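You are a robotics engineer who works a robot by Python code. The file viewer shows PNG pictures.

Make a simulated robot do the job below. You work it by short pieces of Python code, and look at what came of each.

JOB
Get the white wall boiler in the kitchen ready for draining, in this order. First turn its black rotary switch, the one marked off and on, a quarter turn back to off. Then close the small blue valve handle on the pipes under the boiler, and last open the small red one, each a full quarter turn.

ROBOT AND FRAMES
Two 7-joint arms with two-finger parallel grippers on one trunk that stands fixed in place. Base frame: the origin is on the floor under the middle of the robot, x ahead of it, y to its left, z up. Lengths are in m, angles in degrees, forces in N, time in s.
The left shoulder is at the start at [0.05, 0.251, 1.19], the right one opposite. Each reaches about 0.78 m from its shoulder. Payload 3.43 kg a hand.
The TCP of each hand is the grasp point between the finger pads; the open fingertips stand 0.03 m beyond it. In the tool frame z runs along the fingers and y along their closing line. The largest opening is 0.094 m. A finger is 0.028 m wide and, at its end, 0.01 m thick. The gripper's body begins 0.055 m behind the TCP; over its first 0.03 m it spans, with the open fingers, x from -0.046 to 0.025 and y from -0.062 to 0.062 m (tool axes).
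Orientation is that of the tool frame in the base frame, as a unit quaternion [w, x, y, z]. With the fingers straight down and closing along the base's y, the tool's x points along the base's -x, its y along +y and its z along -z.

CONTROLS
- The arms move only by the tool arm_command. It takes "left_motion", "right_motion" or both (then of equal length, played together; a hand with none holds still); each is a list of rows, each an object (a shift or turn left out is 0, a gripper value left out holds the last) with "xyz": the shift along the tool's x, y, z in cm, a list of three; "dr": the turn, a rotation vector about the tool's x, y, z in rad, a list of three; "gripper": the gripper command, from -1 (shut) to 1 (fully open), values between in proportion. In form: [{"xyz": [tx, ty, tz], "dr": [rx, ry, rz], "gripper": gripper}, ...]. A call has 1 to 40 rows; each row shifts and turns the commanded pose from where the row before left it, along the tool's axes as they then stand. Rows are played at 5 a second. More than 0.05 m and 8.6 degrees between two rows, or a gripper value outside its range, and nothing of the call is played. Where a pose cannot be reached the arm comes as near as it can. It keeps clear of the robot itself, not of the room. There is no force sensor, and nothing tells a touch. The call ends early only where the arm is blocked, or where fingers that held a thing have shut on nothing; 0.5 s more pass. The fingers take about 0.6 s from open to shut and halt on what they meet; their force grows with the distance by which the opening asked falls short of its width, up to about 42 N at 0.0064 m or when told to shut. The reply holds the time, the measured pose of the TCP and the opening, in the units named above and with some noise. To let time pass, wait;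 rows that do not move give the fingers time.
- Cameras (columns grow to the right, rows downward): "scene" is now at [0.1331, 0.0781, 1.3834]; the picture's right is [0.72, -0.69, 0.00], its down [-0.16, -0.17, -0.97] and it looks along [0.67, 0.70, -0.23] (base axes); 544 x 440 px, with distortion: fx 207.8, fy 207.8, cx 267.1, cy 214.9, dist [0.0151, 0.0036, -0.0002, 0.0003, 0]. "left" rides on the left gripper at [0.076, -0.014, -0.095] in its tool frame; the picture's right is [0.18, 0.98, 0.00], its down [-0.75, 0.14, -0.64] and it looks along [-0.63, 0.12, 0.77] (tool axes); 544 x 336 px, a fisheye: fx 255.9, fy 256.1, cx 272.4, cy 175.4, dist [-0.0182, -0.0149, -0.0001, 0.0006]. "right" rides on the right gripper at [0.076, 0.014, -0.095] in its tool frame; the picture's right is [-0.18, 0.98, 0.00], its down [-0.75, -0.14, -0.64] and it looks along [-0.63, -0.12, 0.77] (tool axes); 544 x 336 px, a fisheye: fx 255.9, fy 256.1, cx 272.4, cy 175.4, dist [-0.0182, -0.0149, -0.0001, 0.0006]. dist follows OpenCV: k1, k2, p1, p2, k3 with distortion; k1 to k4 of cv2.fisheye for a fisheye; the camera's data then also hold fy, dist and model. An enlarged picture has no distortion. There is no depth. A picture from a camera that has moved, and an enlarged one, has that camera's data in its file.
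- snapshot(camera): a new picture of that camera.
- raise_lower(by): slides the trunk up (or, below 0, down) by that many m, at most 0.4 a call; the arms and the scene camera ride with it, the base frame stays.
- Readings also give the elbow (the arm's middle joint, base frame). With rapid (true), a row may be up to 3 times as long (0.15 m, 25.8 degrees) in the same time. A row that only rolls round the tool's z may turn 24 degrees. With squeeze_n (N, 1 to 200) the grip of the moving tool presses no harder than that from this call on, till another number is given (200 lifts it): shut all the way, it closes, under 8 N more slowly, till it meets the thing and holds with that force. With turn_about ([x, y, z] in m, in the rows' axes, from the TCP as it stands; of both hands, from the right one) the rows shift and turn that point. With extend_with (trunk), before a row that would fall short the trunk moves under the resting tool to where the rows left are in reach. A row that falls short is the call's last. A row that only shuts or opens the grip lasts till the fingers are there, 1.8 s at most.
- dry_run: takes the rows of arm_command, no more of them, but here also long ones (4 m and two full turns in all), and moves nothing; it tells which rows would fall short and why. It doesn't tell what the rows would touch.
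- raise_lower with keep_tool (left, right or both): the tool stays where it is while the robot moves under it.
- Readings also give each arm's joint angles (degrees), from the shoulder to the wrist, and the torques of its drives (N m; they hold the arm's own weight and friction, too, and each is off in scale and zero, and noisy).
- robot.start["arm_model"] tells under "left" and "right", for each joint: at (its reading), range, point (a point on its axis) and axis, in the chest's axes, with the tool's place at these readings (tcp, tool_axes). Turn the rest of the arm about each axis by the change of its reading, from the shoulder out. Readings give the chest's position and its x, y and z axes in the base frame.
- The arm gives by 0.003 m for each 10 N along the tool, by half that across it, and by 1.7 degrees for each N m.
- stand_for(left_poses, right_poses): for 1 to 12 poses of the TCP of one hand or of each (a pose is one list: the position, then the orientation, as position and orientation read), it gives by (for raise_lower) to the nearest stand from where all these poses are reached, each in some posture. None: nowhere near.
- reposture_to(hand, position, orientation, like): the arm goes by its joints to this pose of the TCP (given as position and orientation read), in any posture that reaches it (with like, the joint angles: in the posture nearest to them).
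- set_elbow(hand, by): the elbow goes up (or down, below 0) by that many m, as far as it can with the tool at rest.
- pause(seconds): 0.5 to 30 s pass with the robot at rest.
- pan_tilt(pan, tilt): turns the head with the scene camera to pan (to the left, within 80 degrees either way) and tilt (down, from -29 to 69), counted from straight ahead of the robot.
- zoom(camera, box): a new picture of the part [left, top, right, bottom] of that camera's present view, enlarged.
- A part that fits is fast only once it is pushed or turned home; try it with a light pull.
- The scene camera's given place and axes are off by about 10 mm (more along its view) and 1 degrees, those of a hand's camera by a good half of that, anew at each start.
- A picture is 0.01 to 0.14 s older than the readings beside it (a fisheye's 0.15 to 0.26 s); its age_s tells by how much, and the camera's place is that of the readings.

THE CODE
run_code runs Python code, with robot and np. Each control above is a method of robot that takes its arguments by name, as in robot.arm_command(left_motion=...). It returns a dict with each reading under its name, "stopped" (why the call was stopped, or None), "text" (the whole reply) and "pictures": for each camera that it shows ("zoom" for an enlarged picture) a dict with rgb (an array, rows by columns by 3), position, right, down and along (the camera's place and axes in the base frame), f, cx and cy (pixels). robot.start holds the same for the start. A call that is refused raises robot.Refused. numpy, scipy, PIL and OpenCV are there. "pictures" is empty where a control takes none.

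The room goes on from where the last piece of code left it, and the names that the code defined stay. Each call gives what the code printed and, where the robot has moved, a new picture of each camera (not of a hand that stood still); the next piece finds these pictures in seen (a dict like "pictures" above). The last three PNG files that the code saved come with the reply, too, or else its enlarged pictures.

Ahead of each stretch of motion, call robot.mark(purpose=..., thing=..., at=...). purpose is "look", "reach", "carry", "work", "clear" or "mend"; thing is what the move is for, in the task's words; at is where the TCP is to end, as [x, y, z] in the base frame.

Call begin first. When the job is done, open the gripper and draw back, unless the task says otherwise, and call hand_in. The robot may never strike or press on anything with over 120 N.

Request:
begin()

```text
The code runs in /workdir/runs/start0.
clock: 0.0
left_position: [0.1921, 0.2013, 1.3689]
left_orientation: [0.001, 0.001, 1.0, -0.002]
left_gripper_width: 0.0941
left_joint angles: [169.6, 42.2, -103.9, 102.3, -21.6, 115.2, -110.6]
left_joint torques: [3.73, -3.16, 2.22, -4.16, 0.01, -0.07, -0.03]
left_elbow: [0.099, 0.4349, 1.4204]
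right_position: [0.2994, -0.3147, 1.3712]
right_orientation: [0.0, 0.0, 1.0, 0.001]
right_gripper_width: 0.0939
right_joint angles: [-2.4, 139.2, 40.8, 87.7, 144.8, -115.2, 31.1]
right_joint torques: [5.13, 4.89, 3.4, -3.52, 0.01, -0.02, 0.02]
right_elbow: [0.0729, -0.4375, 1.4232]
trunk travel left (down, up): [-0.405, 0.026]
chest position: [0.0001, -0.0003, 1.1895]
chest axes: [[1.0, 0.0, 0.0], [0.0, 1.0, 0.0], [0.0, 0.0, 1.0]]
head pan, tilt: [46.3, 13.2]
at 0 s; pictures: scene, right, left
```

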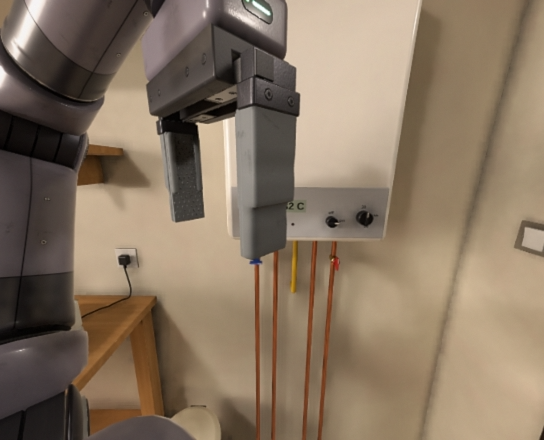

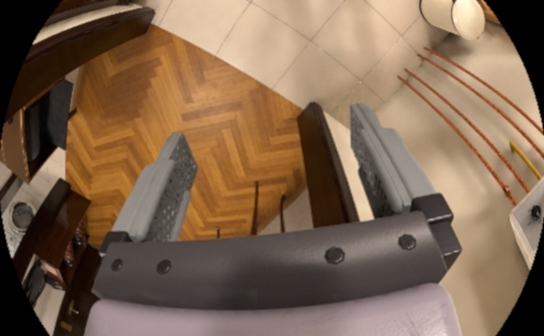

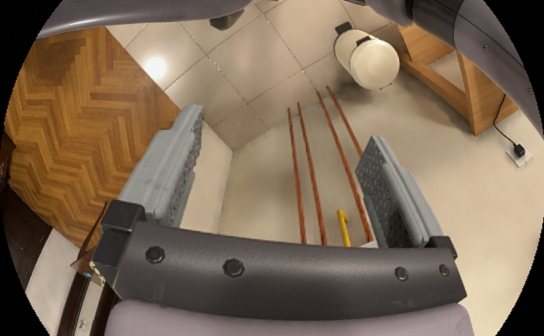

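```python
from PIL import Image
import json
s=robot.start
print({k:(v if k not in('pictures','text') else None) for k,v in s.items()})
for c,p in s['pictures'].items():
    print(c,{k:v for k,v in p.items() if k!='rgb'})
def Z(cam,box,name):
    r=robot.zoom(camera=cam,box=box)
    p=r['pictures']['zoom']
    Image.fromarray(p['rgb']).save(name+'.png')
    print(name,p['rgb'].shape,{k:v for k,v in p.items() if k!='rgb'})
    return p
z1=Z('scene',[280,170,400,270],'z1')
z2=Z('scene',[235,225,355,305],'z2')
```

```text
{'stopped': None, 'text': None, 'clock': 0.0, 'left_position': [0.1921, 0.2013, 1.3689], 'left_orientation': [0.001, 0.001, 1.0, -0.002], 'left_gripper_width': 0.0941, 'left_joint angles': [169.6, 42.2, -103.9, 102.3, -21.6, 115.2, -110.6], 'left_joint torques': [3.73, -3.16, 2.22, -4.16, 0.01, -0.07, -0.03], 'left_elbow': [0.099, 0.4349, 1.4204], 'right_position': [0.2994, -0.3147, 1.3712], 'right_orientation': [0.0, 0.0, 1.0, 0.001], 'right_gripper_width': 0.0939, 'right_joint angles': [-2.4, 139.2, 40.8, 87.7, 144.8, -115.2, 31.1], 'right_joint torques': [5.13, 4.89, 3.4, -3.52, 0.01, -0.02, 0.02], 'right_elbow': [0.0729, -0.4375, 1.4232], 'trunk travel left (down, up)': [-0.405, 0.026], 'chest position': [0.0001, -0.0003, 1.1895], 'chest axes': [[1.0, 0.0, 0.0], [0.0, 1.0, 0.0], [0.0, 0.0, 1.0]], 'head pan, tilt': [46.3, 13.2], 'pictures': None, 'arm_model': {'left': {'at': [169.6, 42.15, -103.9, 102.29, -21.64, 115.16, -110.56], 'range': [[-66.0, 170.0], [-23.0, 147.0], [-147.0, 147.0], [2.0, 144.0], [-164.0, 164.0], [-115.0, 115.0], [-172.0, 172.0]], 'point': [[0.05, 0.1867, 0.0], [0.05, 0.2511, 0.0], [0.0619, 0.3111, 0.0651], [0.0969, 0.4365, 0.229], [0.1303, 0.3686, 0.2852], [0.1924, 0.2029, 0.3692], [0.1924, 0.2027, 0.3142]], 'axis': [[0.0, -1.0,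 0.0], [-0.9836, 0.0, 0.1805], [-0.1338, -0.6711, -0.7292], [0.9257, 0.1781, -0.3337], [-0.3172, 0.846, -0.4285], [0.9364, 0.3509, -0.0005], [-0.0008, 0.0036, 1.0]], 'slides': [False, False, False, False, False, False, False], 'tcp': [0.1925, 0.2022, 0.1792], 'tool_axes': [[-1.0, 0.0004, -0.0008], [0.0004, 1.0, -0.0036], [0.0008, -0.0036, -1.0]]}, 'right': {'at': [-2.36, 139.17, 40.78, 87.71, 144.84, -115.16, 31.14], 'range': [[-66.0, 170.0], [-23.0, 147.0], [-147.0, 147.0], [2.0, 144.0], [-164.0, 164.0], [-115.0, 115.0], [-172.0, 172.0]], 'point': [[0.05, -0.1867, 0.0], [0.05, -0.2511, 0.0], [0.0528, -0.3095, 0.0675], [0.0747, -0.4358, 0.2329], [0.1461, -0.4062, 0.2869], [0.2979, -0.3145, 0.3702], [0.2979, -0.3145, 0.3152]], 'axis': [[0.0, -1.0, 0.0], [-0.9992, 0.0, 0.0411], [0.0311, -0.6538, 0.7561], [-0.6323, 0.573, 0.5215], [0.7747, 0.4678, 0.4254], [0.517, -0.856, -0.0003], [0.0, 0.0003, -1.0]], 'slides': [False, False, False, False, False, False, False], 'tcp': [0.2979, -0.3145, 0.1802], 'tool_axes': [[-1.0, 0.0002, 0.0], [0.0002, 1.0, 0.0003], [0.0, 0.0003, -1.0]]}}}
scene {'position': array([0.1331, 0.0781, 1.3834]), 'right': array([ 0.7226, -0.6913,  0.    ]), 'down': array([-0.1579, -0.165 , -0.9736]), 'along': array([ 0.6731,  0.7035, -0.2283]), 'f': 207.8, 'cx': 267.1, 'cy': 214.9, 'fy': 207.8, 'dist': array([ 0.0151,  0.0036, -0.0002,  0.0003,  0.    ]), 'model': 'radial', 'age_s': 0.027}
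right {'position': array([ 0.2211, -0.2992,  1.466 ]), 'right': array([ 1.844e-01,  9.829e-01, -2.000e-04]), 'down': array([ 0.7527, -0.1411,  0.6432]), 'along': array([ 0.6321, -0.1187, -0.7657]), 'f': 255.9, 'cx': 272.4, 'cy': 175.4, 'fy': 256.1, 'dist': array([-0.0182, -0.0149, -0.0001,  0.0006]), 'model': 'fisheye', 'age_s': 0.252}
left {'position': array([0.1147, 0.1866, 1.4643]), 'right': array([-0.1831,  0.9831, -0.0038]), 'down': array([0.7537, 0.1429, 0.6415]), 'along': array([ 0.6312,  0.1146, -0.7671]), 'f': 255.9, 'cx': 272.4, 'cy': 175.4, 'fy': 256.1, 'dist': array([-0.0182, -0.0149, -0.0001,  0.0006]), 'model': 'fisheye', 'age_s': 0.215}
z1 (442, 544, 3) {'position': array([0.1331, 0.0781, 1.3834]), 'right': array([ 0.7226, -0.6913,  0.    ]), 'down': array([-0.1579, -0.165 , -0.9736]), 'along': array([ 0.6731,  0.7035, -0.2283]), 'f': 918.6, 'cx': -48.3, 'cy': 198.2, 'age_s': 0.027}
z2 (442, 544, 3) {'position': array([0.1331, 0.0781, 1.3834]), 'right': array([ 0.7226, -0.6913,  0.    ]), 'down': array([-0.1579, -0.165 , -0.9736]), 'along': array([ 0.6731,  0.7035, -0.2283]), 'f': 943.8, 'cx': 145.8, 'cy': -6.2, 'age_s': 0.027}
at 0 s; pictures: z1.png, z2.png
```

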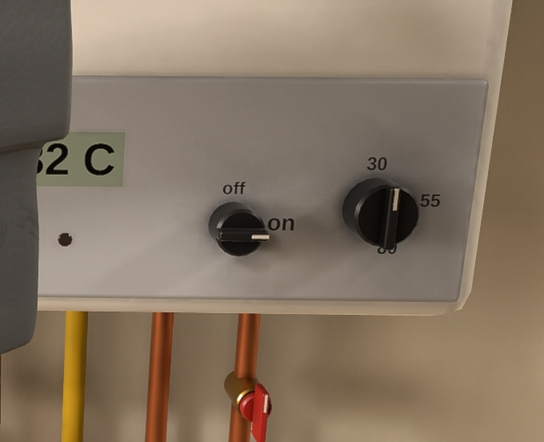

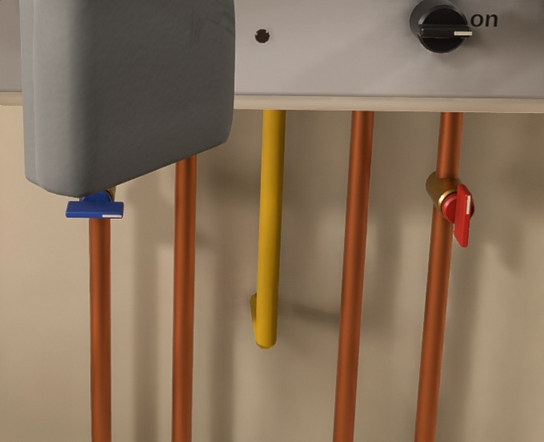

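```python
z3=Z('scene',[312,203,356,239],'z3')
z4=Z('scene',[315,245,359,281],'z4')
z5=Z('scene',[235,243,279,279],'z5')
```

```text
z3 (442, 544, 3) {'position': array([0.1331, 0.0781, 1.3834]), 'right': array([ 0.7226, -0.6913,  0.    ]), 'down': array([-0.1579, -0.165 , -0.9736]), 'along': array([ 0.6731,  0.7035, -0.2283]), 'f': 2551.0, 'cx': -547.4, 'cy': 145.5, 'age_s': 0.027}
z4 (442, 544, 3) {'position': array([0.1331, 0.0781, 1.3834]), 'right': array([ 0.7226, -0.6913,  0.    ]), 'down': array([-0.1579, -0.165 , -0.9736]), 'along': array([ 0.6731,  0.7035, -0.2283]), 'f': 2551.0, 'cx': -583.3, 'cy': -367.9, 'age_s': 0.027}
z5 (442, 544, 3) {'position': array([0.1331, 0.0781, 1.3834]), 'right': array([ 0.7226, -0.6913,  0.    ]), 'down': array([-0.1579, -0.165 , -0.9736]), 'along': array([ 0.6731,  0.7035, -0.2283]), 'f': 2556.7, 'cx': 396.6, 'cy': -346.1, 'age_s': 0.027}
at 0 s; pictures: z3.png, z4.png, z5.png
```

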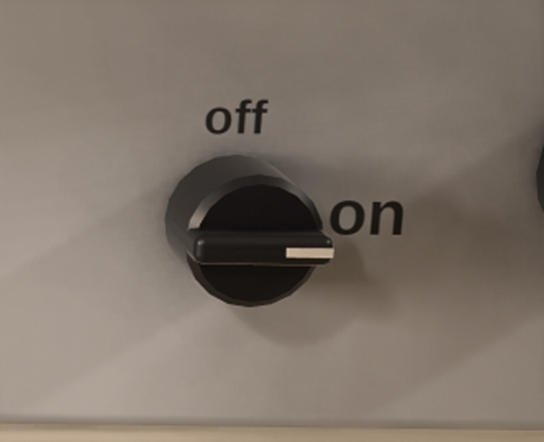

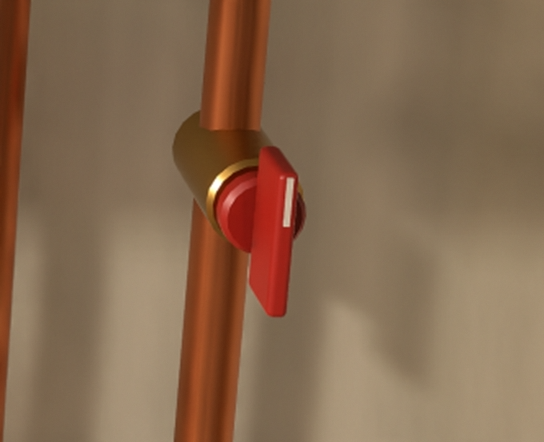

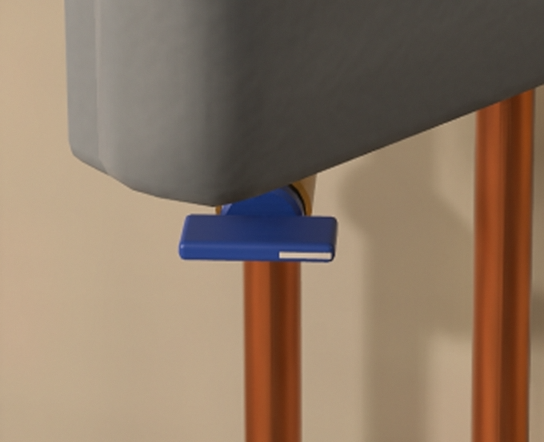

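```python
z6=Z('right',[464,140,544,260],'z6')
z7=Z('right',[384,30,544,200],'z7')
z8=Z('left',[260,70,400,260],'z8')
```

```text
z6 (544, 544, 3) {'position': array([ 0.2211, -0.2992,  1.466 ]), 'right': array([ 1.844e-01,  9.829e-01, -2.000e-04]), 'down': array([ 0.7527, -0.1411,  0.6432]), 'along': array([ 0.6321, -0.1187, -0.7657]), 'f': 126.8, 'cx': 271.8, 'cy': 271.8, 'age_s': 0.252}
z7 (544, 544, 3) {'position': array([ 0.2211, -0.2992,  1.466 ]), 'right': array([ 1.844e-01,  9.829e-01, -2.000e-04]), 'down': array([ 0.7527, -0.1411,  0.6432]), 'along': array([ 0.6321, -0.1187, -0.7657]), 'f': 233.6, 'cx': 42.9, 'cy': 500.8, 'age_s': 0.252}
z8 (544, 544, 3) {'position': array([0.1147, 0.1866, 1.4643]), 'right': array([-0.1831,  0.9831, -0.0038]), 'down': array([0.7537, 0.1429, 0.6415]), 'along': array([ 0.6312,  0.1146, -0.7671]), 'f': 626.8, 'cx': 103.0, 'cy': 305.3, 'age_s': 0.215}
at 0 s; pictures: z6.png, z7.png, z8.png
```

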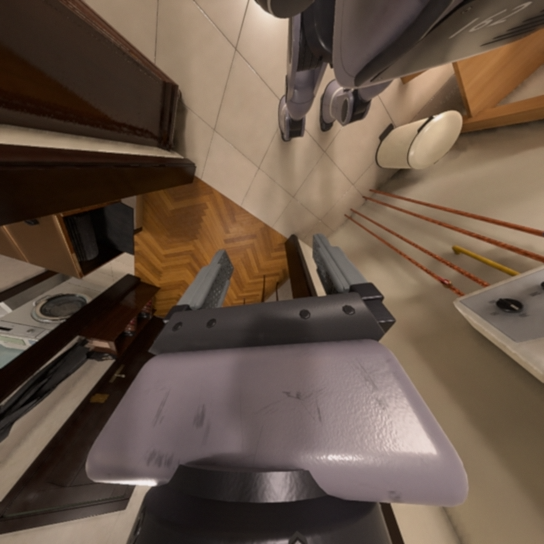

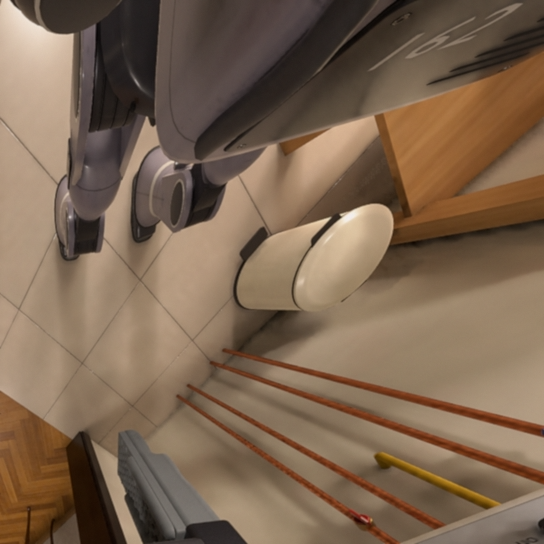

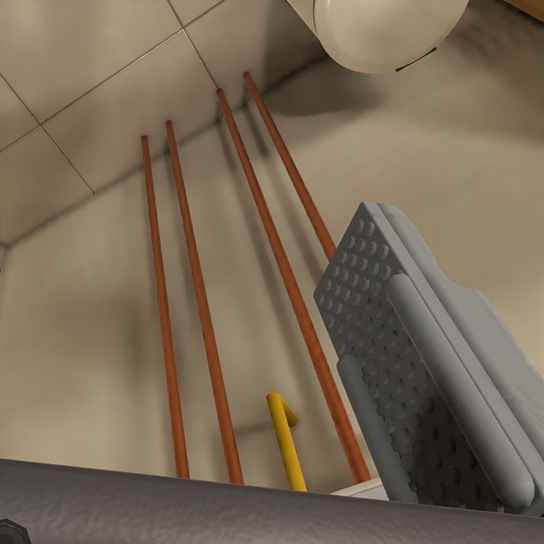

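```python
import cv2
from scipy.spatial.transform import Rotation as R
np.set_printoptions(precision=4,suppress=True)
def ray(p,u,v):
    if p.get('model')=='fisheye':
        K=np.array([[p['f'],0,p['cx']],[0,p['fy'],p['cy']],[0,0,1]])
        xy=cv2.fisheye.undistortPoints(np.array([[[u,v]]],float),K,np.array(p['dist'],float))[0,0]
    elif p.get('model')=='radial':
        K=np.array([[p['f'],0,p['cx']],[0,p['fy'],p['cy']],[0,0,1]])
        xy=cv2.undistortPoints(np.array([[[u,v]]],float),K,np.array(p['dist'],float))[0,0]
    else: xy=[(u-p['cx'])/p['f'],(v-p['cy'])/p['f']]
    d=xy[0]*np.array(p['right'])+xy[1]*np.array(p['down'])+np.array(p['along'])
    return np.array(p['position']),d/np.linalg.norm(d)
def tri(*rays):
    A=np.zeros((3,3));b=np.zeros(3)
    for o,d in rays:
        M=np.eye(3)-np.outer(d,d);A+=M;b+=M@o
    x=np.linalg.solve(A,b)
    return x,[float(np.linalg.norm((np.eye(3)-np.outer(d,d))@(x-o))) for o,d in rays]
def proj(p,X):
    v=np.array(X)-p['position'];c=np.array([v@p['right'],v@p['down'],v@p['along']])
    if p.get('model')=='fisheye':
        K=np.array([[p['f'],0,p['cx']],[0,p['fy'],p['cy']],[0,0,1]])
        return cv2.fisheye.projectPoints(c.reshape(1,1,3),np.zeros(3),np.zeros(3),K,np.array(p['dist'],float))[0].ravel()
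    if p.get('model')=='radial':
        K=np.array([[p['f'],0,p['cx']],[0,p['fy'],p['cy']],[0,0,1]])
        return cv2.projectPoints(c.reshape(1,1,3),np.zeros(3),np.zeros(3),K,np.array(p['dist'],float))[0].ravel()
    return np.array([p['cx']+p['f']*c[0]/c[2],p['cy']+p['f']*c[1]/c[2]])
def onz(r,z): o,d=r; return o+d*(z-o[2])/d[2]
print('red',tri(ray(z7,365,521),ray(z4,275,228)))
print('yellow',tri(ray(z7,380,457),ray(z2,266,343),ray(z8,274,397)))
for a,b in zip([(178,396),(189,385),(212,363),(224,350)],[(144,137),(168,122),(221,90),(246,73)]):
    print(tri(ray(z7,*a),ray(z8,*b)), onz(ray(z7,*a),0), onz(ray(z8,*b),0))
def Z(cam,box,name):
    r=robot.zoom(camera=cam,box=[int(b) for b in box])
    p=r['pictures']['zoom']
    Image.fromarray(p['rgb']).save(name+'.png')
    print(name,p['rgb'].shape,p['f'],p['cx'],p['cy'])
    return p
z9=Z('right',[495,175,525,205],'z9')
z10=Z('right',[520,195,544,225],'z10')
z11=Z('right',[520,115,544,150],'z11')
```

```text
red (array([0.7496, 0.3816, 1.0675]), [0.0033585636913733385, 0.0033585636913733355])
yellow (array([0.6837, 0.5143, 0.9196]), [0.003101576761746846, 0.004510949098932182, 0.0073553912344589455])
(array([0.7665, 0.4054, 0.0126]), [0.007134502919283953, 0.007134502919283865]) [0.7787 0.4141 0.    ] [0.7643 0.4056 0.    ]
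(array([0.7131, 0.4521, 0.0216]), [0.0061890257071762714, 0.006189025707176321]) [0.727  0.4658 0.    ] [0.7154 0.4545 0.    ]
(array([0.6216, 0.5581, 0.0081]), [0.008683917057963553, 0.008683917057963654]) [0.6327 0.5662 0.    ] [0.6153 0.5579 0.    ]
(array([0.5693, 0.6009, 0.0141]), [0.007220228704904151, 0.007220228704904055]) [0.58   0.6124 0.    ] [0.5662 0.6029 0.    ]
z9 (544, 544, 3) 1298.9 -1606.6 147.8
z10 (544, 544, 3) 269.2 -33.5 -33.5
z11 (544, 544, 3) 274.2 -44.3 587.9
at 0 s; pictures: z9.png, z10.png, z11.png
```

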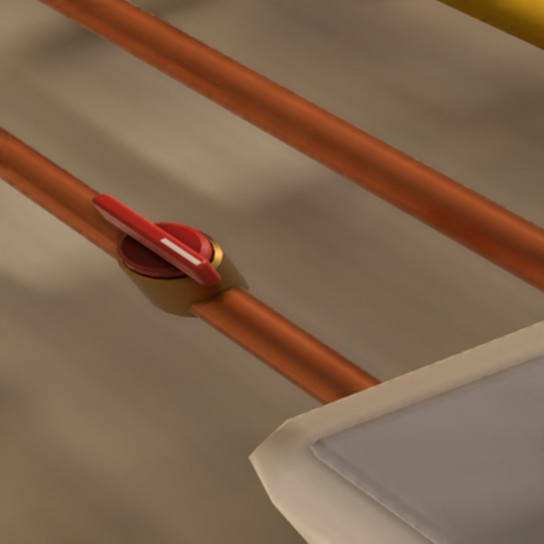

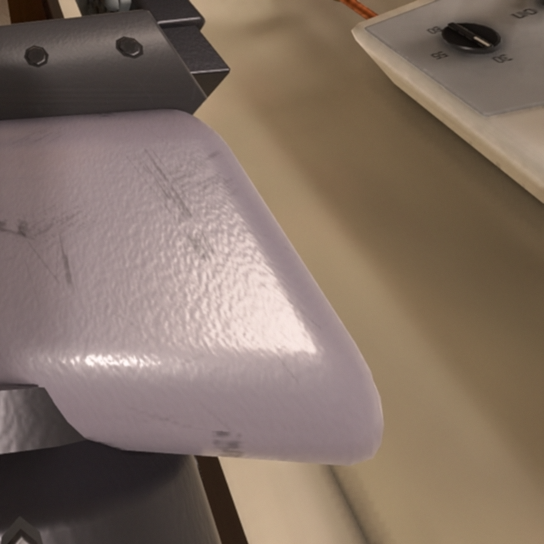

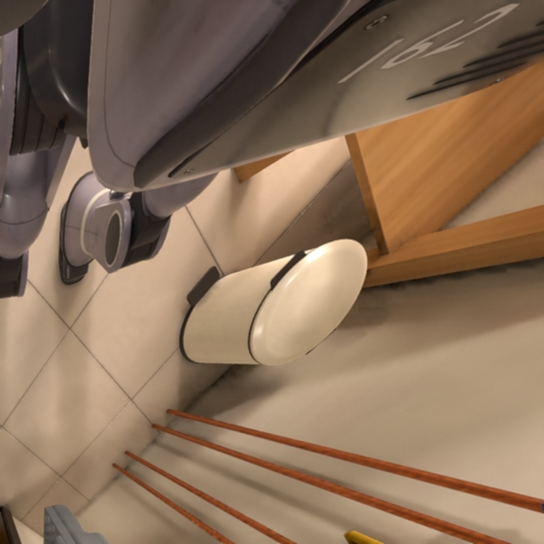

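```python
n=np.array([1,1,0])/2**.5; t=np.array([1,-1,0])/2**.5; up=np.array([0,0,1.])
def W(p): return np.array([p@t,p@n,p[2]])   # wall coords: right, depth, z
def B(w): return w[0]*t+w[1]*n+w[2]*up
def ond(r,dep): o,d=r; return o+d*(dep-o@n)/(d@n)
def T(name,*rs):
    x,e=tri(*rs); print(name,x,W(x),np.round(e,4)); return x
T('temp knob',ray(z10,474,35),ray(z1,392,218))
T('panel BR',ray(z9,312,447),ray(z1,459,301))
T('panel TR',ray(z10,487,115),ray(z1,487,80))
T('on',ray(z10,524,13),ray(z3,367,218))
T('30',ray(z10,503,59),ray(z1,377,164))
T('55',ray(z10,440,55),ray(z1,430,201))
T('red white',ray(z9,181,251),ray(z4,289,202))
T('red top',ray(z9,212,275),ray(z4,292,175))
T('red bot',ray(z9,99,198),ray(z4,277,315))
for nm,r in [('sw base',ray(z3,235,225)),('sw bar',ray(z3,265,252))]:
    for dep in (0.56,0.58,0.6,0.62,0.64,0.66): print(nm,dep,W(ond(r,dep)))
print('blue',W(ond(ray(z5,258,255),0.79)))
print('top edge',W(ond(ray(z1,75,76),0.64)),W(ond(ray(z1,487,80),0.64)))
print('bot edge',W(ond(ray(z1,40,296),0.64)),W(ond(ray(z1,459,301),0.64)))
```

```text
temp knob [0.5977 0.2469 1.2708] [0.2481 0.5973 1.2708] [0.0014 0.0014]
panel BR [0.6591 0.2294 1.215 ] [0.3039 0.6283 1.215 ] [0.0001 0.0001]
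panel TR [0.6572 0.2298 1.3366] [0.3022 0.6272 1.3366] [0.0017 0.0017]
on [0.5808 0.2958 1.26  ] [0.2015 0.6198 1.26  ] [0.0001 0.0001]
30 [0.6169 0.2643 1.2931] [0.2493 0.6232 1.2931] [0.0014 0.0014]
55 [0.6392 0.2438 1.2726] [0.2796 0.6243 1.2726] [0.0008 0.0008]
red white [0.7418 0.3738 1.0747] [0.2602 0.7888 1.0747] [0.002 0.002]
red top [0.7434 0.3747 1.0845] [0.2607 0.7906 1.0845] [0.0005 0.0005]
red bot [0.7439 0.3755 1.0396] [0.2605 0.7915 1.0396] [0.0021 0.0021]
sw base 0.56 [0.1593 0.56   1.2742]
sw base 0.58 [0.1652 0.58   1.2689]
sw base 0.6 [0.171  0.6    1.2636]
sw base 0.62 [0.1769 0.62   1.2583]
sw base 0.64 [0.1827 0.64   1.253 ]
sw base 0.66 [0.1886 0.66   1.2477]
sw bar 0.56 [0.1646 0.56   1.2696]
sw bar 0.58 [0.1707 0.58   1.2641]
sw bar 0.6 [0.1768 0.6    1.2586]
sw bar 0.62 [0.1829 0.62   1.253 ]
sw bar 0.64 [0.189  0.64   1.2475]
sw bar 0.66 [0.1952 0.66   1.2419]
blue [-0.0131  0.79    1.0645]
top edge [0.0935 0.64   1.3353] [0.3096 0.64   1.3336]
bot edge [0.0777 0.64   1.2122] [0.3104 0.64   1.211 ]
at 0 s; pictures: none, as the robot has not moved
```

```python
from scipy.optimize import least_squares
M=s['arm_model']['left']
q0=np.array(M['at']);PT=np.array(M['point']);AX=np.array(M['axis']);RG=np.array(M['range'])
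def fk(q,chest=np.array([0,0,1.1895])):
    Rm=np.eye(3);tt=np.zeros(3);pts=[]
    for i in range(7):
        pts.append(Rm@PT[i]+tt+chest)
        Ri=R.from_rotvec(AX[i]/np.linalg.norm(AX[i])*np.radians(q[i]-q0[i])).as_matrix()
        ti=PT[i]-Ri@PT[i]
        tt=Rm@ti+tt;Rm=Rm@Ri
    return Rm@np.array(M['tcp'])+tt+chest,Rm@np.array(M['tool_axes']).T,np.array(pts)
def ori(roll,pitch=0,yaw=0):
    # roll 0: camera up; +90: camera right (clockwise as seen by the robot)
    R0=np.column_stack([up,np.cross(n,up),n])
    return R.from_rotvec(up*np.radians(yaw)).as_matrix()@R.from_rotvec(t*np.radians(pitch)).as_matrix()@R0@R.from_rotvec([0,0,np.radians(roll)]).as_matrix()
def quat(Rm): x,y,z,w=R.from_matrix(Rm).as_quat(); return [float(w),float(x),float(y),float(z)]
def mat(q): return R.from_quat([q[1],q[2],q[3],q[0]]).as_matrix()
def ik(p,Rm,qs,chest=np.array([0,0,1.1895]),w=2e-5):
    def f(q):
        a,b,_=fk(q,chest)
        return np.r_[a-p,0.2*R.from_matrix(b@Rm.T).as_rotvec(),w*(q-qs)]
    r=least_squares(f,np.clip(qs,RG[:,0]+.1,RG[:,1]-.1),bounds=(RG[:,0],RG[:,1]))
    return r.x,np.linalg.norm(r.fun[:6])
print(ori(90)[:,0])
print(fk(np.zeros(7)))
np.set_printoptions(precision=3,suppress=True,linewidth=160)
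for seed in (q0,np.array([20,30,0,90,0,0,0.])):
  for nm,w in [('pre',[0.178,0.52,1.257]),('sw',[0.178,0.59,1.257]),('bluepre',[-0.01,0.56,1.063]),('blue',[-0.013,0.775,1.063]),('red',[0.26,0.775,1.063])]:
    for roll in (0,90,180,-90):
        q,e=ik(B(w),ori(roll),seed)
        print(nm,roll,q.round(0),round(e,4),W(fk(q)[2][3]))
```

```text
[ 0.7071 -0.7071  0.    ]
(array([0.0501, 0.2512, 0.4138]), array([[-1.    ,  0.0001,  0.0001],
       [ 0.0001,  1.    ,  0.0001],
       [-0.0001,  0.0001, -1.    ]]), array([[0.05  , 0.1867, 1.1895],
       [0.05  , 0.2511, 1.1895],
       [0.05  , 0.2512, 1.1002],
       [0.0701, 0.2512, 0.8918],
       [0.0502, 0.2511, 0.7997],
       [0.0501, 0.2511, 0.6038],
       [0.0501, 0.2512, 0.5488]]))
pre 0 [ 155.  -12. -147.  133. -110.   96. -172.] 0.1416 [0.006 0.261 1.444]
pre 90 [ 133.   24. -123.  115. -135.  115.   28.] 0.0 [-0.065  0.437  1.37 ]
pre 180 [ 144.   14. -137.  115. -123.  103.  -52.] 0.0 [-0.055  0.383  1.419]
pre -90 [ 151.    5. -146.  115. -115.   93. -136.] 0.0 [-0.043  0.336  1.443]
sw 0 [ 142.    3. -147.  123. -121.  107. -172.] 0.1769 [-0.007  0.358  1.412]
sw 90 [ 129.   31. -126.  108. -145.  105.   21.] 0.0 [-0.089  0.46   1.348]
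sw 180 [ 141.   21. -142.  108. -132.   95.  -58.] 0.0 [-0.073  0.414  1.399]
sw -90 [ 144.   16. -147.  108. -128.   91. -144.] 0.0 [-0.064  0.393  1.414]
bluepre 0 [ 125.   15. -147.  142. -113.  115. -172.] 0.1215 [-0.015  0.436  1.342]
bluepre 90 [ 119.   55. -147.  138. -164.  115.   43.] 0.0355 [-0.191  0.498  1.262]
bluepre 180 [ 119.   55. -147.  138. -164.  115.  -47.] 0.0355 [-0.191  0.498  1.262]
bluepre -90 [ 119.   55. -147.  138. -164.  115. -137.] 0.0355 [-0.191  0.498  1.262]
blue 0 [  94.   39. -147.   77. -164.   98. -172.] 0.1869 [-0.1    0.508  1.188]
blue 90 [ 117.   56. -147.   95. -164.   77.   33.] 0.0434 [-0.194  0.5    1.254]
blue 180 [ 117.   56. -147.   95. -164.   77.  -57.] 0.0434 [-0.194  0.5    1.254]
blue -90 [ 117.   56. -147.   95. -164.   77. -147.] 0.0434 [-0.194  0.5    1.254]
red 0 [  93.   16. -147.   56. -164.   71. -172.] 0.1868 [0.01  0.469 1.19 ]
red 90 [  94.    9. -147.   41. -145.   65.   33.] 0.0 [0.042 0.448 1.193]
red 180 [  94.    9. -147.   41. -145.   65.  -57.] 0.0 [0.042 0.448 1.193]
red -90 [  94.    9. -147.   41. -145.   65. -147.] 0.0 [0.042 0.448 1.193]
pre 0 [  60.   14.  -43.  115.  -44. -115. -141.] 0.0 [0.001 0.439 1.057]
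pre 90 [ 40. -23. -15. 115. -74. -78. 107.] 0.0 [0.078 0.263 0.995]
pre 180 [ 40. -22. -15. 115. -74. -78.  17.] 0.0 [0.077 0.265 0.994]
pre -90 [ 44. -11. -22. 115. -67. -89. -69.] 0.0 [0.057 0.32  0.995]
sw 0 [  70.   29.  -51.  108.  -24. -111. -124.] 0.0 [-0.054  0.486  1.108]
sw 90 [ 45. -23.  -1. 108. -69. -66. 106.] 0.0 [0.088 0.278 1.011]
sw 180 [ 46. -16.  -6. 108. -65. -73.  19.] 0.0 [0.072 0.307 1.005]
sw -90 [ 50.   3. -21. 108. -52. -90. -60.] 0.0 [0.022 0.39  1.014]
bluepre 0 [   0.   52.  -24.  139.  -43.  -97. -105.] 0.0 [-0.291  0.39   1.001]
bluepre 90 [ -5. -23.  15. 139. -45. -37. 106.] 0.0 [-0.067  0.13   0.913]
bluepre 180 [ -5. -23.  15. 139. -45. -37.  16.] 0.0 [-0.067  0.13   0.913]
bluepre -90 [-10.  10.   0. 139. -53. -63. -45.] 0.0 [-0.201  0.23   0.897]
blue 0 [ 24.  61. -28.  98. -25. -65. -93.] 0.0 [-0.267  0.449  1.056]
blue 90 [ 45. -17.  59.  98.  -0. -24.  45.] 0.0 [0.057 0.314 0.992]
blue 180 [ 26.   2.  32.  98. -29. -32.  13.] 0.0 [-0.054  0.332  0.931]
blue -90 [ 15.  38.   1.  98. -33. -53. -28.] 0.0 [-0.214  0.4    0.968]
red 0 [ 62.  12. -42.  41. -47. -61. -93.] 0.0 [0.013 0.435 1.065]
red 90 [ 63. -17.  46.  41.  45.  32.  -2.] 0.0 [0.096 0.347 1.071]
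red 180 [ 58.   6. -22.  41. -63. -55.  82.] 0.0001 [0.028 0.414 1.049]
red -90 [ 60.   8. -31.  41. -57. -58.  -6.] 0.0 [0.021 0.423 1.055]
at 0 s; pictures: none, as the robot has not moved
```

```python
seed=np.array([45,0,-25,115,120,95,-60.])
qpre,e=ik(B([0.178,0.50,1.257]),ori(90),seed);print(qpre.round(1),e)
hp=np.array([[x,y,z] for x in(-.014,.014) for y in(-.06,.06) for z in (0.03,)]+[[x,y,z] for x in(-.05,.03) for y in(-.08,.08) for z in (-0.055,-.13)]+[[0.1,-0.014,-0.095]])
for a in np.linspace(0,1,11):
    q=q0+(qpre-q0)*a;p,Rm,pts=fk(q)
    H=np.array([W(p+Rm@h) for h in hp])
    print(round(a,1),'tcp',W(p),'z',W(Rm[:,2]),'elb',W(pts[3]),'wr',W(pts[5]),'maxdep',H[:,1].max().round(3))
q=qpre
for nm,w,roll in [('sw',[0.178,0.59,1.257],90),('sw',[0.178,0.59,1.257],0),('back',[0.178,0.54,1.257],0),('mid',[0.08,0.55,1.14],45),('bp',[-0.013,0.68,1.063],90),('blue',[-0.013,0.775,1.063],90),('blue',[-0.013,0.775,1.063],0),('rp',[0.26,0.70,1.063],0),('red',[0.26,0.775,1.063],0),('red',[0.26,0.775,1.063],90)]:
    q,e=ik(B(w),ori(roll),q);print(nm,roll,q.round(0),round(e,4),W(fk(q)[2][3]))
print(robot.stand_for(left_poses=[list(B(w))+quat(ori(r)) for w,r in [([0.178,0.5,1.257],90),([0.178,0.59,1.257],0),([-0.013,0.775,1.063],90),([0.26,0.785,1.063],0),([0.26,0.785,1.063],90)]])['text'])
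```

```text
[ 47.9  -4.6 -30.  116.7 116.1 100.2 -65.9] 1.657350148058693e-06
0.0 tcp [-0.007  0.279  1.369] z [ 0.003 -0.002 -1.   ] elb [-0.24   0.377  1.419] wr [-0.007  0.28   1.559] maxdep 0.371
0.1 tcp [0.001 0.233 1.349] z [-0.242 -0.227 -0.943] elb [-0.19   0.399  1.418] wr [0.047 0.276 1.529] maxdep 0.354
0.2 tcp [-0.006  0.196  1.348] z [-0.508 -0.392 -0.767] elb [-0.139  0.42   1.404] wr [0.091 0.271 1.494] maxdep 0.333
0.3 tcp [-0.017  0.177  1.367] z [-0.746 -0.456 -0.485] elb [-0.09   0.439  1.377] wr [0.124 0.263 1.459] maxdep 0.311
0.4 tcp [-0.024  0.181  1.398] z [-0.908 -0.394 -0.142] elb [-0.045  0.453  1.338] wr [0.148 0.256 1.425] maxdep 0.31
0.5 tcp [-0.019  0.213  1.432] z [-0.96  -0.205  0.192] elb [-0.007  0.459  1.29 ] wr [0.164 0.252 1.395] maxdep 0.323
0.6 tcp [0.004 0.267 1.454] z [-0.892  0.081  0.445] elb [0.023 0.457 1.233] wr [0.173 0.251 1.369] maxdep 0.345
0.7 tcp [0.041 0.335 1.451] z [-0.721  0.41   0.558] elb [0.044 0.446 1.173] wr [0.178 0.257 1.345] maxdep 0.399
0.8 tcp [0.089 0.405 1.417] z [-0.485  0.713  0.505] elb [0.054 0.424 1.112] wr [0.181 0.27  1.321] maxdep 0.466
0.9 tcp [0.137 0.464 1.35 ] z [-0.231  0.925  0.302] elb [0.054 0.393 1.055] wr [0.181 0.288 1.292] maxdep 0.513
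1.0 tcp [0.178 0.5   1.257] z [0. 1. 0.] elb [0.045 0.353 1.004] wr [0.178 0.31  1.257] maxdep 0.53
sw 90 [ 50.   2. -20. 108. 127.  89. -61.] 0.0 [0.026 0.385 1.012]
sw 0 [ 46. -12.  -9. 108. 117.  77.  21.] 0.0 [0.063 0.324 1.003]
back 0 [ 43. -16. -15. 113. 111.  81.  19.] 0.0 [0.067 0.299 0.995]
mid 45 [ 17.   6. -16. 133. 122.  81. -12.] 0.0 [-0.087  0.305  0.911]
bp 90 [  3.  36.   1. 119. 143.  66. -29.] 0.0 [-0.243  0.358  0.949]
blue 90 [ 15.  39.  -0.  98. 147.  54. -27.] 0.0 [-0.216  0.402  0.971]
blue 0 [ 25.   4.  29.  98. 150.  33.  17.] 0.0 [-0.066  0.335  0.928]
rp 0 [ 43.  -8.  -3.  65. 100.  54.  66.] 0.0 [0.042 0.336 0.989]
red 0 [57. -1. -3. 41. 99. 48. 79.] 0.0 [0.047 0.391 1.043]
red 90 [ 57.   0.  -7.  41. 103.  50. -10.] 0.0 [0.042 0.397 1.044]
by: -0.1
at 0 s; pictures: scene
```

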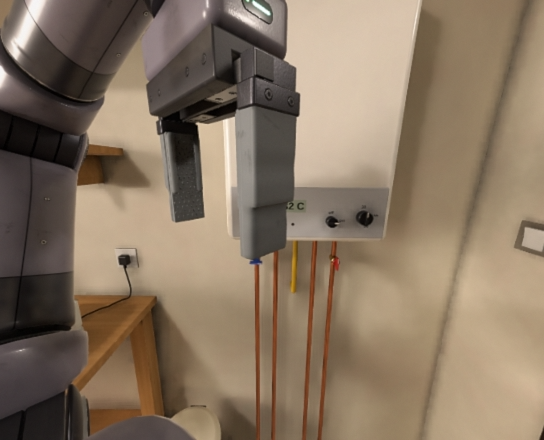

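```python
def read(N=6):
    rs=[robot.snapshot(camera='left') for _ in range(N)]
    return rs
r=robot.snapshot(camera='left');print(r['text'],list(r.keys()))
def rows_from(p0,R0,poses):
    rows=[];p,Rm=p0,R0
    for pp,RR,g in poses:
        row={'xyz':[float(v) for v in 100*Rm.T@(pp-p)],'dr':[float(v) for v in R.from_matrix(Rm.T@RR).as_rotvec()]}
        if g is not None: row['gripper']=float(g)
        rows.append(row);p,Rm=pp,RR
    return rows
def G(w): return 2*w/0.094-1
def ease(N,k=0.25):
    u=(np.arange(N)+.5)/N;v=np.minimum(1,np.minimum(u,1-u)/k+0.15);return np.cumsum(v)/v.sum()
def line(p0,R0,p1,R1,N,g0=None,g1=None):
    rv=R.from_matrix(R0.T@R1).as_rotvec()
    return [(p0+(p1-p0)*a,R0@R.from_rotvec(rv*a).as_matrix(),None if g1 is None else G(g0+(g1-g0)*a)) for a in ease(N)]
pS,RS,_=fk(q0);print(pS,s['left_position'])
for roll in (90,180,-90):
    ang=np.degrees(np.linalg.norm(R.from_matrix(RS.T@ori(roll)).as_rotvec()))
    ps=line(pS,RS,B([0.178,0.51,1.257]),ori(roll),24)
    ps+=line(ps[-1][0],ps[-1][1],B([0.178,0.585,1.257]),ori(roll),3)
    ps+=line(ps[-1][0],ps[-1][1],B([0.178,0.585,1.257]),ori(roll-90),6)
    r=robot.dry_run(left_motion=rows_from(pS,RS,ps));print(roll,ang,r['text'])
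```

```text
taken ['stopped', 'text', 'taken', 'pictures']
[0.193 0.202 1.369] [0.1921, 0.2013, 1.3689]
90 148.52680414597668 every row is in reach
180 98.46358233435834 every row is in reach
-90 98.57454213738943 every row is in reach
at 0 s; pictures: scene
```

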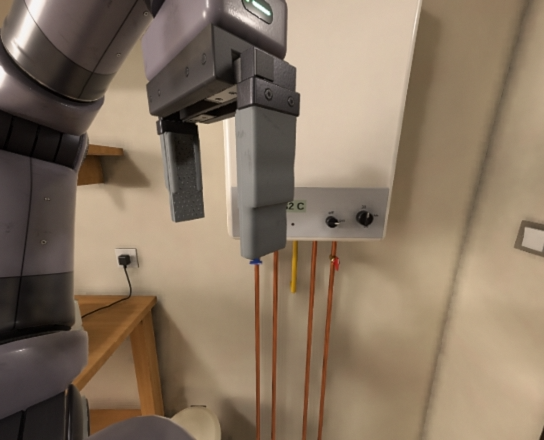

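```python
zf0=Z('left',[150,70,410,200],'zf0')
cur={'p':pS,'R':RS,'g':0.094}
def show(r):
    p=np.array(r['left_position']);Rm=mat(r['left_orientation'])
    print('stop',r['stopped'],'W',W(p).round(4),'err mm',(1000*W(p-cur['p'])).round(1),'rot err',np.degrees(R.from_matrix(cur['R'].T@Rm).as_rotvec()).round(2),'w',r['left_gripper_width'])
    print(' q',r['left_joint angles'],'tau',r['left_joint torques'],'elb',W(np.array(r['left_elbow'])),'chest',r['chest position'],'t',r['clock'])
def go(ps,**kw):
    r=robot.arm_command(left_motion=rows_from(cur['p'],cur['R'],ps),**kw)
    cur['p'],cur['R']=ps[-1][0],ps[-1][1]
    if ps[-1][2] is not None: cur['g']=(ps[-1][2]+1)*0.047
    show(r);return r
tgt=B([0.178,0.505,1.257])
robot.mark(purpose='reach',thing='black rotary switch',at=B([0.178,0.585,1.257]).tolist())
r1=go(line(cur['p'],cur['R'],tgt,ori(-90),16,0.094,0.045))
print(r1['text'])
```

```text
zf0 (544, 544, 3) 449.5 252.0 359.3
stop None W [-0.001  0.283  1.366] err mm [-179.1 -221.8  108.7] rot err [ 83.72  34.46 -34.78] w 0.091
 q [168.8, 41.4, -103.7, 102.4, -23.3, 115.3, -111.5] tau [4.46, -2.58, 2.25, -3.96, 0.0, -0.06, 0.0] elb [-0.238  0.375  1.42 ] chest [-0.0001, -0.0002, 1.1895] t 0.8
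clock: 0.8
left_position: [0.1995, 0.201, 1.3657]
left_orientation: [0.006, 0.005, 1.0, 0.01]
left_gripper_width: 0.091
left_joint angles: [168.8, 41.4, -103.7, 102.4, -23.3, 115.3, -111.5]
left_joint torques: [4.46, -2.58, 2.25, -3.96, 0.0, -0.06, 0.0]
left_elbow: [0.097, 0.4338, 1.42]
left hand out of reach, approached as far as the arm can: row 2 (row 2: joint 1, 6 at its end (1 is at the shoulder); short by 0.012 m and 4.0 degrees)
right_position: [0.2992, -0.3145, 1.3713]
right_orientation: [0.0, 0.0, 1.0, 0.001]
right_gripper_width: 0.0939
right_joint angles: [-2.4, 139.2, 40.8, 87.7, 144.8, -115.2, 31.1]
right_joint torques: [5.18, 4.97, 3.39, -3.51, 0.01, -0.02, 0.0]
right_elbow: [0.0729, -0.4375, 1.4232]
left joints allow a turn about the tool's z of: [60.0, -280.0]
trunk travel left (down, up): [-0.405, 0.026]
chest position: [-0.0001, -0.0002, 1.1895]
chest axes: [[1.0, 0.0, 0.0002], [0.0, 1.0, -0.0002], [-0.0002, 0.0002, 1.0]]
head pan, tilt: [46.3, 13.2]
at 1 s; pictures: scene, left, zf0.png
```

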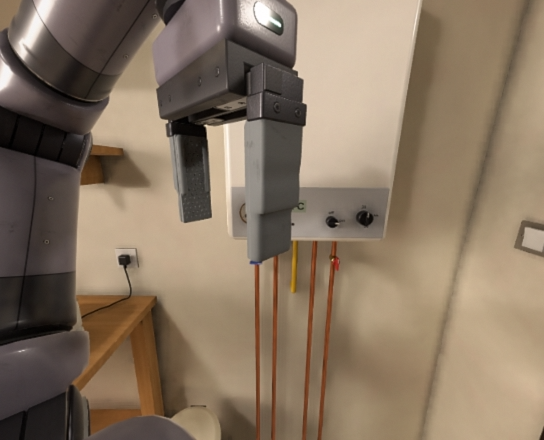

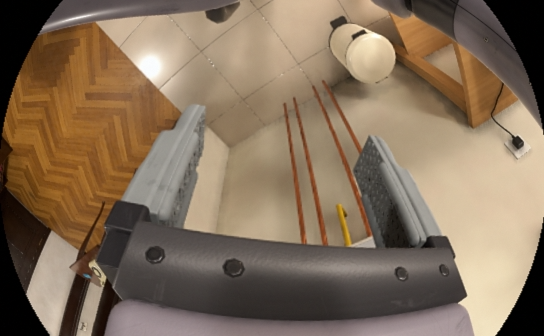

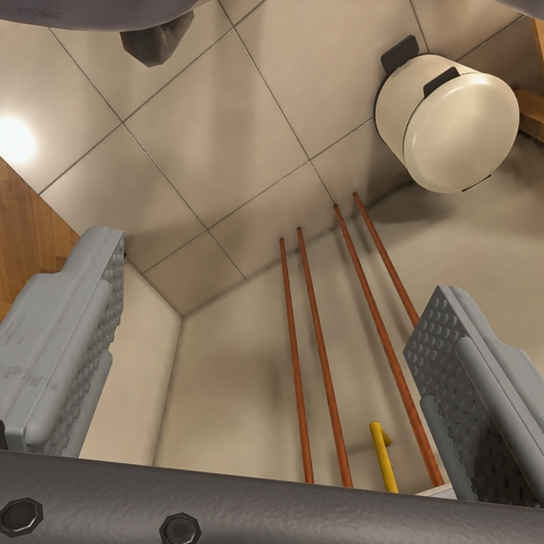

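```python
qn=np.array(r1['left_joint angles']);p,Rm,_=fk(qn);print(p,r1['left_position'])
cur.update(p=np.array(r1['left_position']),R=mat(r1['left_orientation']),g=0.091)
q=qn
for pp,RR,g in line(pS,RS,tgt,ori(-90),16):
    q,e=ik(pp,RR,q);print(q.round(0),round(e,4))
qT,e=ik(tgt,ori(-90),np.array([144,14,-135,115,-120,103,-140.]));print('T',qT,e)
ps=[]
for a in ease(18):
    p,Rm,pts=fk(qn+(qT-qn)*a);ps.append((p,Rm,G(0.091+(0.045-0.091)*a)));print(W(p),W(Rm[:,2]))
rows=rows_from(cur['p'],cur['R'],ps)
print([round(np.linalg.norm(x['xyz']),1) for x in rows],[round(np.degrees(np.linalg.norm(x['dr'])),1) for x in rows])
print(robot.dry_run(left_motion=rows)['text'])
```

```text
[0.199 0.201 1.366] [0.1995, 0.201, 1.3657]
[ 170.   41. -105.  103.  -23.  115. -113.] 0.0011
[ 170.   40. -107.  103.  -26.  115. -116.] 0.002
[ 170.   37. -109.  103.  -31.  115. -121.] 0.0016
[ 169.   34. -111.  104.  -38.  115. -126.] 0.0
[ 167.   32. -111.  105.  -45.  114. -130.] 0.0
[ 165.   30. -112.  107.  -52.  114. -133.] 0.0
[ 164.   28. -113.  109.  -59.  112. -136.] 0.0
[ 162.   25. -115.  110.  -66.  111. -138.] 0.0
[ 160.   23. -118.  112.  -73.  109. -139.] 0.0
[ 159.   21. -120.  114.  -81.  107. -140.] 0.0
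[ 157.   19. -124.  115.  -88.  105. -141.] 0.0
[ 155.   16. -127.  116.  -96.  103. -141.] 0.0
[ 152.   13. -132.  117. -104.  102. -140.] 0.0
[ 150.   11. -135.  117. -111.  101. -139.] 0.0
[ 149.   10. -138.  117. -115.  100. -139.] 0.0
[ 148.    9. -139.  116. -117.  100. -138.] 0.0
T [ 144.88    12.659 -135.716  116.344 -120.544  104.46  -140.874] 2.355119086394879e-07
[0.003 0.288 1.363] [-0.013  0.048 -0.999]
[0.012 0.299 1.356] [-0.026  0.091 -0.996]
[0.023 0.314 1.347] [-0.048  0.156 -0.987]
[0.037 0.334 1.335] [-0.079  0.242 -0.967]
[0.05  0.355 1.324] [-0.114  0.335 -0.935]
[0.061 0.376 1.313] [-0.149  0.427 -0.892]
[0.071 0.397 1.304] [-0.181  0.517 -0.837]
[0.081 0.416 1.296] [-0.208  0.603 -0.77 ]
[0.09  0.434 1.289] [-0.227  0.684 -0.694]
[0.1   0.451 1.283] [-0.237  0.757 -0.608]
[0.11  0.465 1.278] [-0.235  0.824 -0.516]
[0.12  0.478 1.274] [-0.221  0.881 -0.419]
[0.132 0.488 1.271] [-0.193  0.928 -0.32 ]
[0.144 0.496 1.267] [-0.152  0.964 -0.22 ]
[0.157 0.502 1.264] [-0.101  0.986 -0.131]
[0.167 0.504 1.261] [-0.055  0.996 -0.065]
[0.174 0.505 1.258] [-0.02   1.    -0.022]
[0.178 0.505 1.257] [ 0.  1. -0.]
[np.float64(0.7), np.float64(1.5), np.float64(2.1), np.float64(2.7), np.float64(2.8), np.float64(2.6), np.float64(2.5), np.float64(2.3), np.float64(2.1), np.float64(2.0), np.float64(1.8), np.float64(1.7), np.float64(1.6), np.float64(1.5), np.float64(1.4), np.float64(1.1), np.float64(0.8), np.float64(0.4)] [np.float64(1.5), np.float64(2.7), np.float64(4.0), np.float64(5.4), np.float64(6.0), np.float64(6.2), np.float64(6.4), np.float64(6.6), np.float64(6.8), np.float64(7.0), np.float64(7.2), np.float64(7.4), np.float64(7.5), np.float64(7.7), np.float64(7.3), np.float64(5.6), np.float64(3.9), np.float64(2.1)]
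every row is in reach
at 1 s; pictures: scene
```

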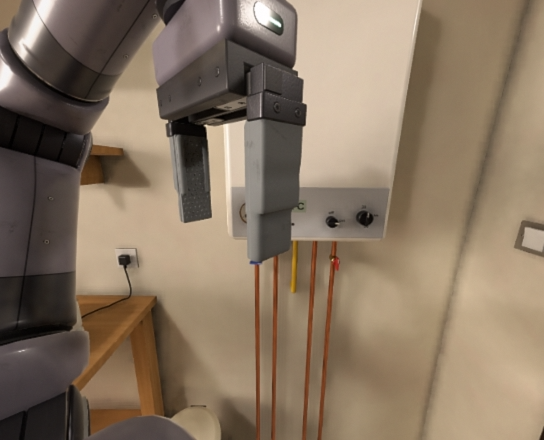

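```python
def go(ps,**kw):
    r=robot.arm_command(left_motion=rows_from(cur['p'],cur['R'],ps),**kw)
    cur['p'],cur['R']=ps[-1][0],ps[-1][1]
    if ps[-1][2] is not None: cur['g']=(ps[-1][2]+1)*0.047
    show(r)
    for l in r['text'].split('\n'):
        if not l.startswith(('clock','left_','right_','trunk','chest','head')): print('  !',l)
    return r
robot.mark(purpose='reach',thing='black rotary switch',at=B([0.178,0.585,1.257]).tolist())
r2=go(ps)
```

```text
stop None W [0.178 0.505 1.259] err mm [ 0.4 -0.3  2.2] rot err [-0.51 -0.23  0.04] w 0.044
 q [145.9, 11.7, -137.0, 116.7, -120.2, 103.4, -140.0] tau [10.96, 1.12, 2.99, -3.62, -0.72, 0.58, -0.06] elb [-0.051  0.374  1.424] chest [0.0001, -0.0003, 1.19] t 5.0
  ! left joints allow a turn about the tool's z of: [30.0, -320.0]
at 5 s; pictures: scene, left
```

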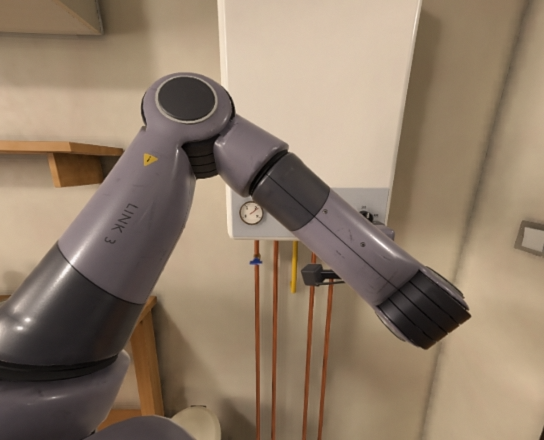

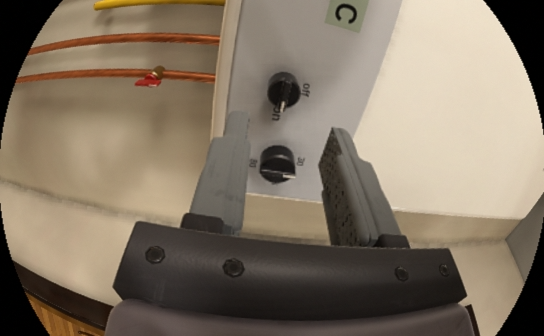

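```python
a0=seen['left']
a1=Z('left',[255,62,315,126],'a1')
a2=Z('left',[210,55,370,195],'a2')
a3=Z('scene',[238,245,276,277],'a3')
print({k:v for k,v in a1.items() if k!='rgb'})
print({k:v for k,v in a2.items() if k!='rgb'})
print({k:v for k,v in a3.items() if k!='rgb'})
```

```text
a1 (544, 544, 3) 1901.4 169.4 916.3
a2 (544, 544, 3) 763.1 207.2 448.4
a3 (442, 544, 3) 2877.9 411.7 -417.3
{'position': array([0.363, 0.218, 1.244]), 'right': array([-0.137,  0.124,  0.983]), 'down': array([ 0.074, -0.988,  0.135]), 'along': array([0.988, 0.092, 0.126]), 'f': 1901.4, 'cx': 169.4, 'cy': 916.3, 'age_s': 0.216}
{'position': array([0.363, 0.218, 1.244]), 'right': array([-0.137,  0.124,  0.983]), 'down': array([ 0.074, -0.988,  0.135]), 'along': array([0.988, 0.092, 0.126]), 'f': 763.1, 'cx': 207.2, 'cy': 448.4, 'age_s': 0.216}
{'position': array([0.133, 0.078, 1.384]), 'right': array([ 0.723, -0.691,  0.   ]), 'down': array([-0.158, -0.165, -0.974]), 'along': array([ 0.673,  0.704, -0.228]), 'f': 2877.9, 'cx': 411.7, 'cy': -417.3, 'age_s': 0.028}
at 5 s; pictures: a1.png, a2.png, a3.png
```

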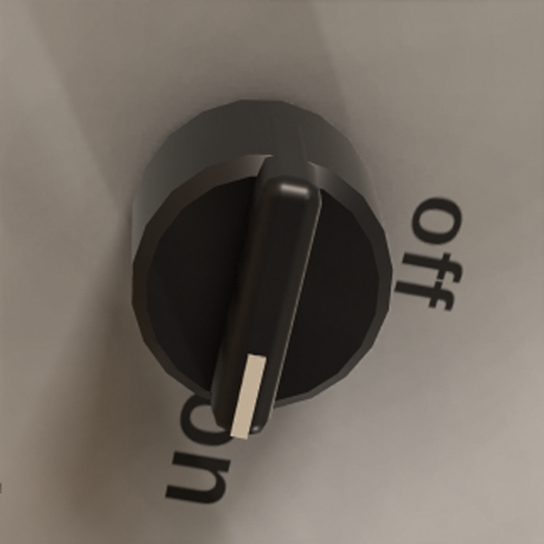

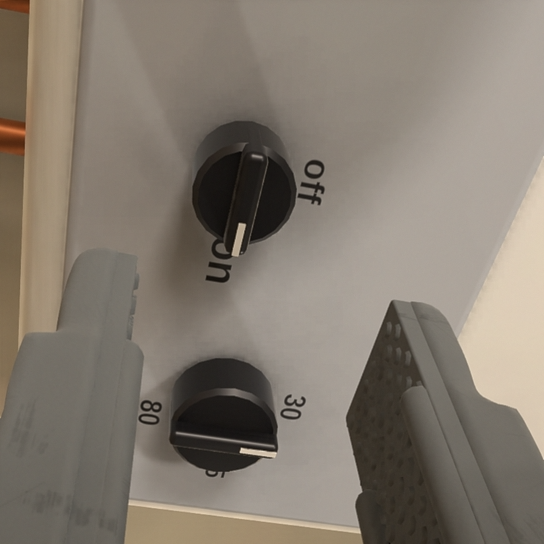

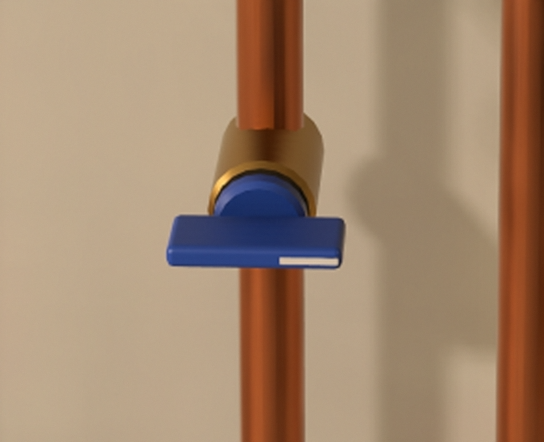

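```python
a4=Z('left',[128,58,172,100],'a4')
a5=Z('left',[243,133,313,200],'a5')
a6=Z('left',[200,0,380,130],'a6')
```

```text
a4 (544, 544, 3) 1974.6 1392.8 1156.0
a5 (544, 544, 3) 1952.1 227.8 341.8
a6 (544, 544, 3) 593.4 211.8 595.7
at 5 s; pictures: a4.png, a5.png, a6.png
```

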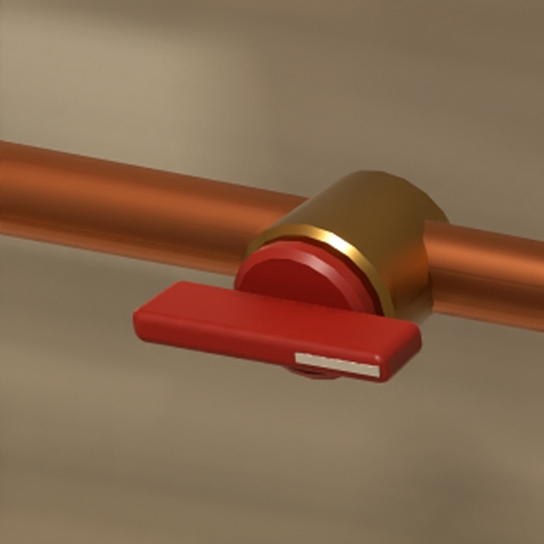

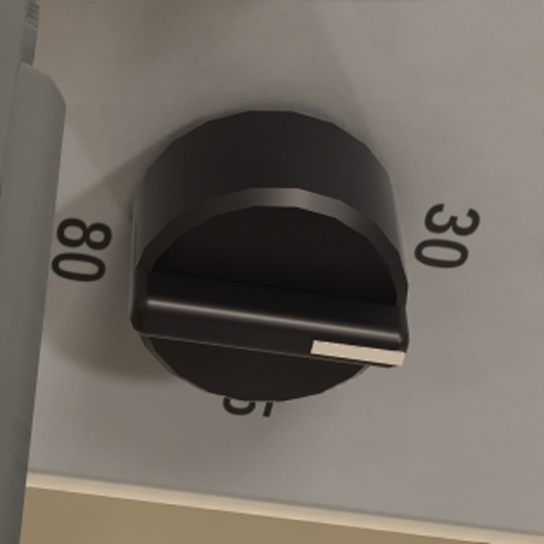

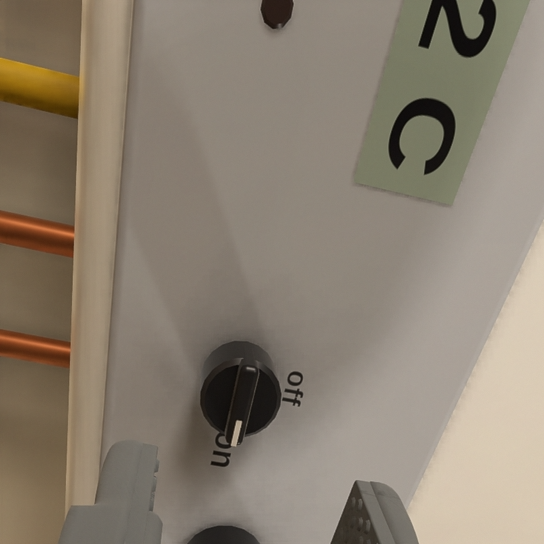

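```python
a7=Z('left',[305,115,365,180],'a7')
a8=Z('left',[212,100,267,155],'a8')
p2=np.array(r2['left_position']);R2=mat(r2['left_orientation'])
for sy,pic in((1,a7),(-1,a8)):
    for sx in(1,-1):
        X=p2+R2@np.array([sx*0.014,sy*0.022,0.03]);print(sx,sy,proj(pic,X),proj(a2,X))
print(R2.T@(a1['position']-p2))
```

```text
a7 (544, 544, 3) 2001.6 -244.6 505.6
a8 (544, 544, 3) 2029.4 546.0 667.2
1 1 [109.759  94.618] [342.298 291.715]
-1 1 [  3.28  411.204] [301.703 412.412]
1 -1 [261.821 139.279] [100.342 249.89 ]
-1 -1 [225.279 484.455] [ 86.602 379.684]
[ 0.075 -0.015 -0.095]
at 5 s; pictures: a7.png, a8.png
```

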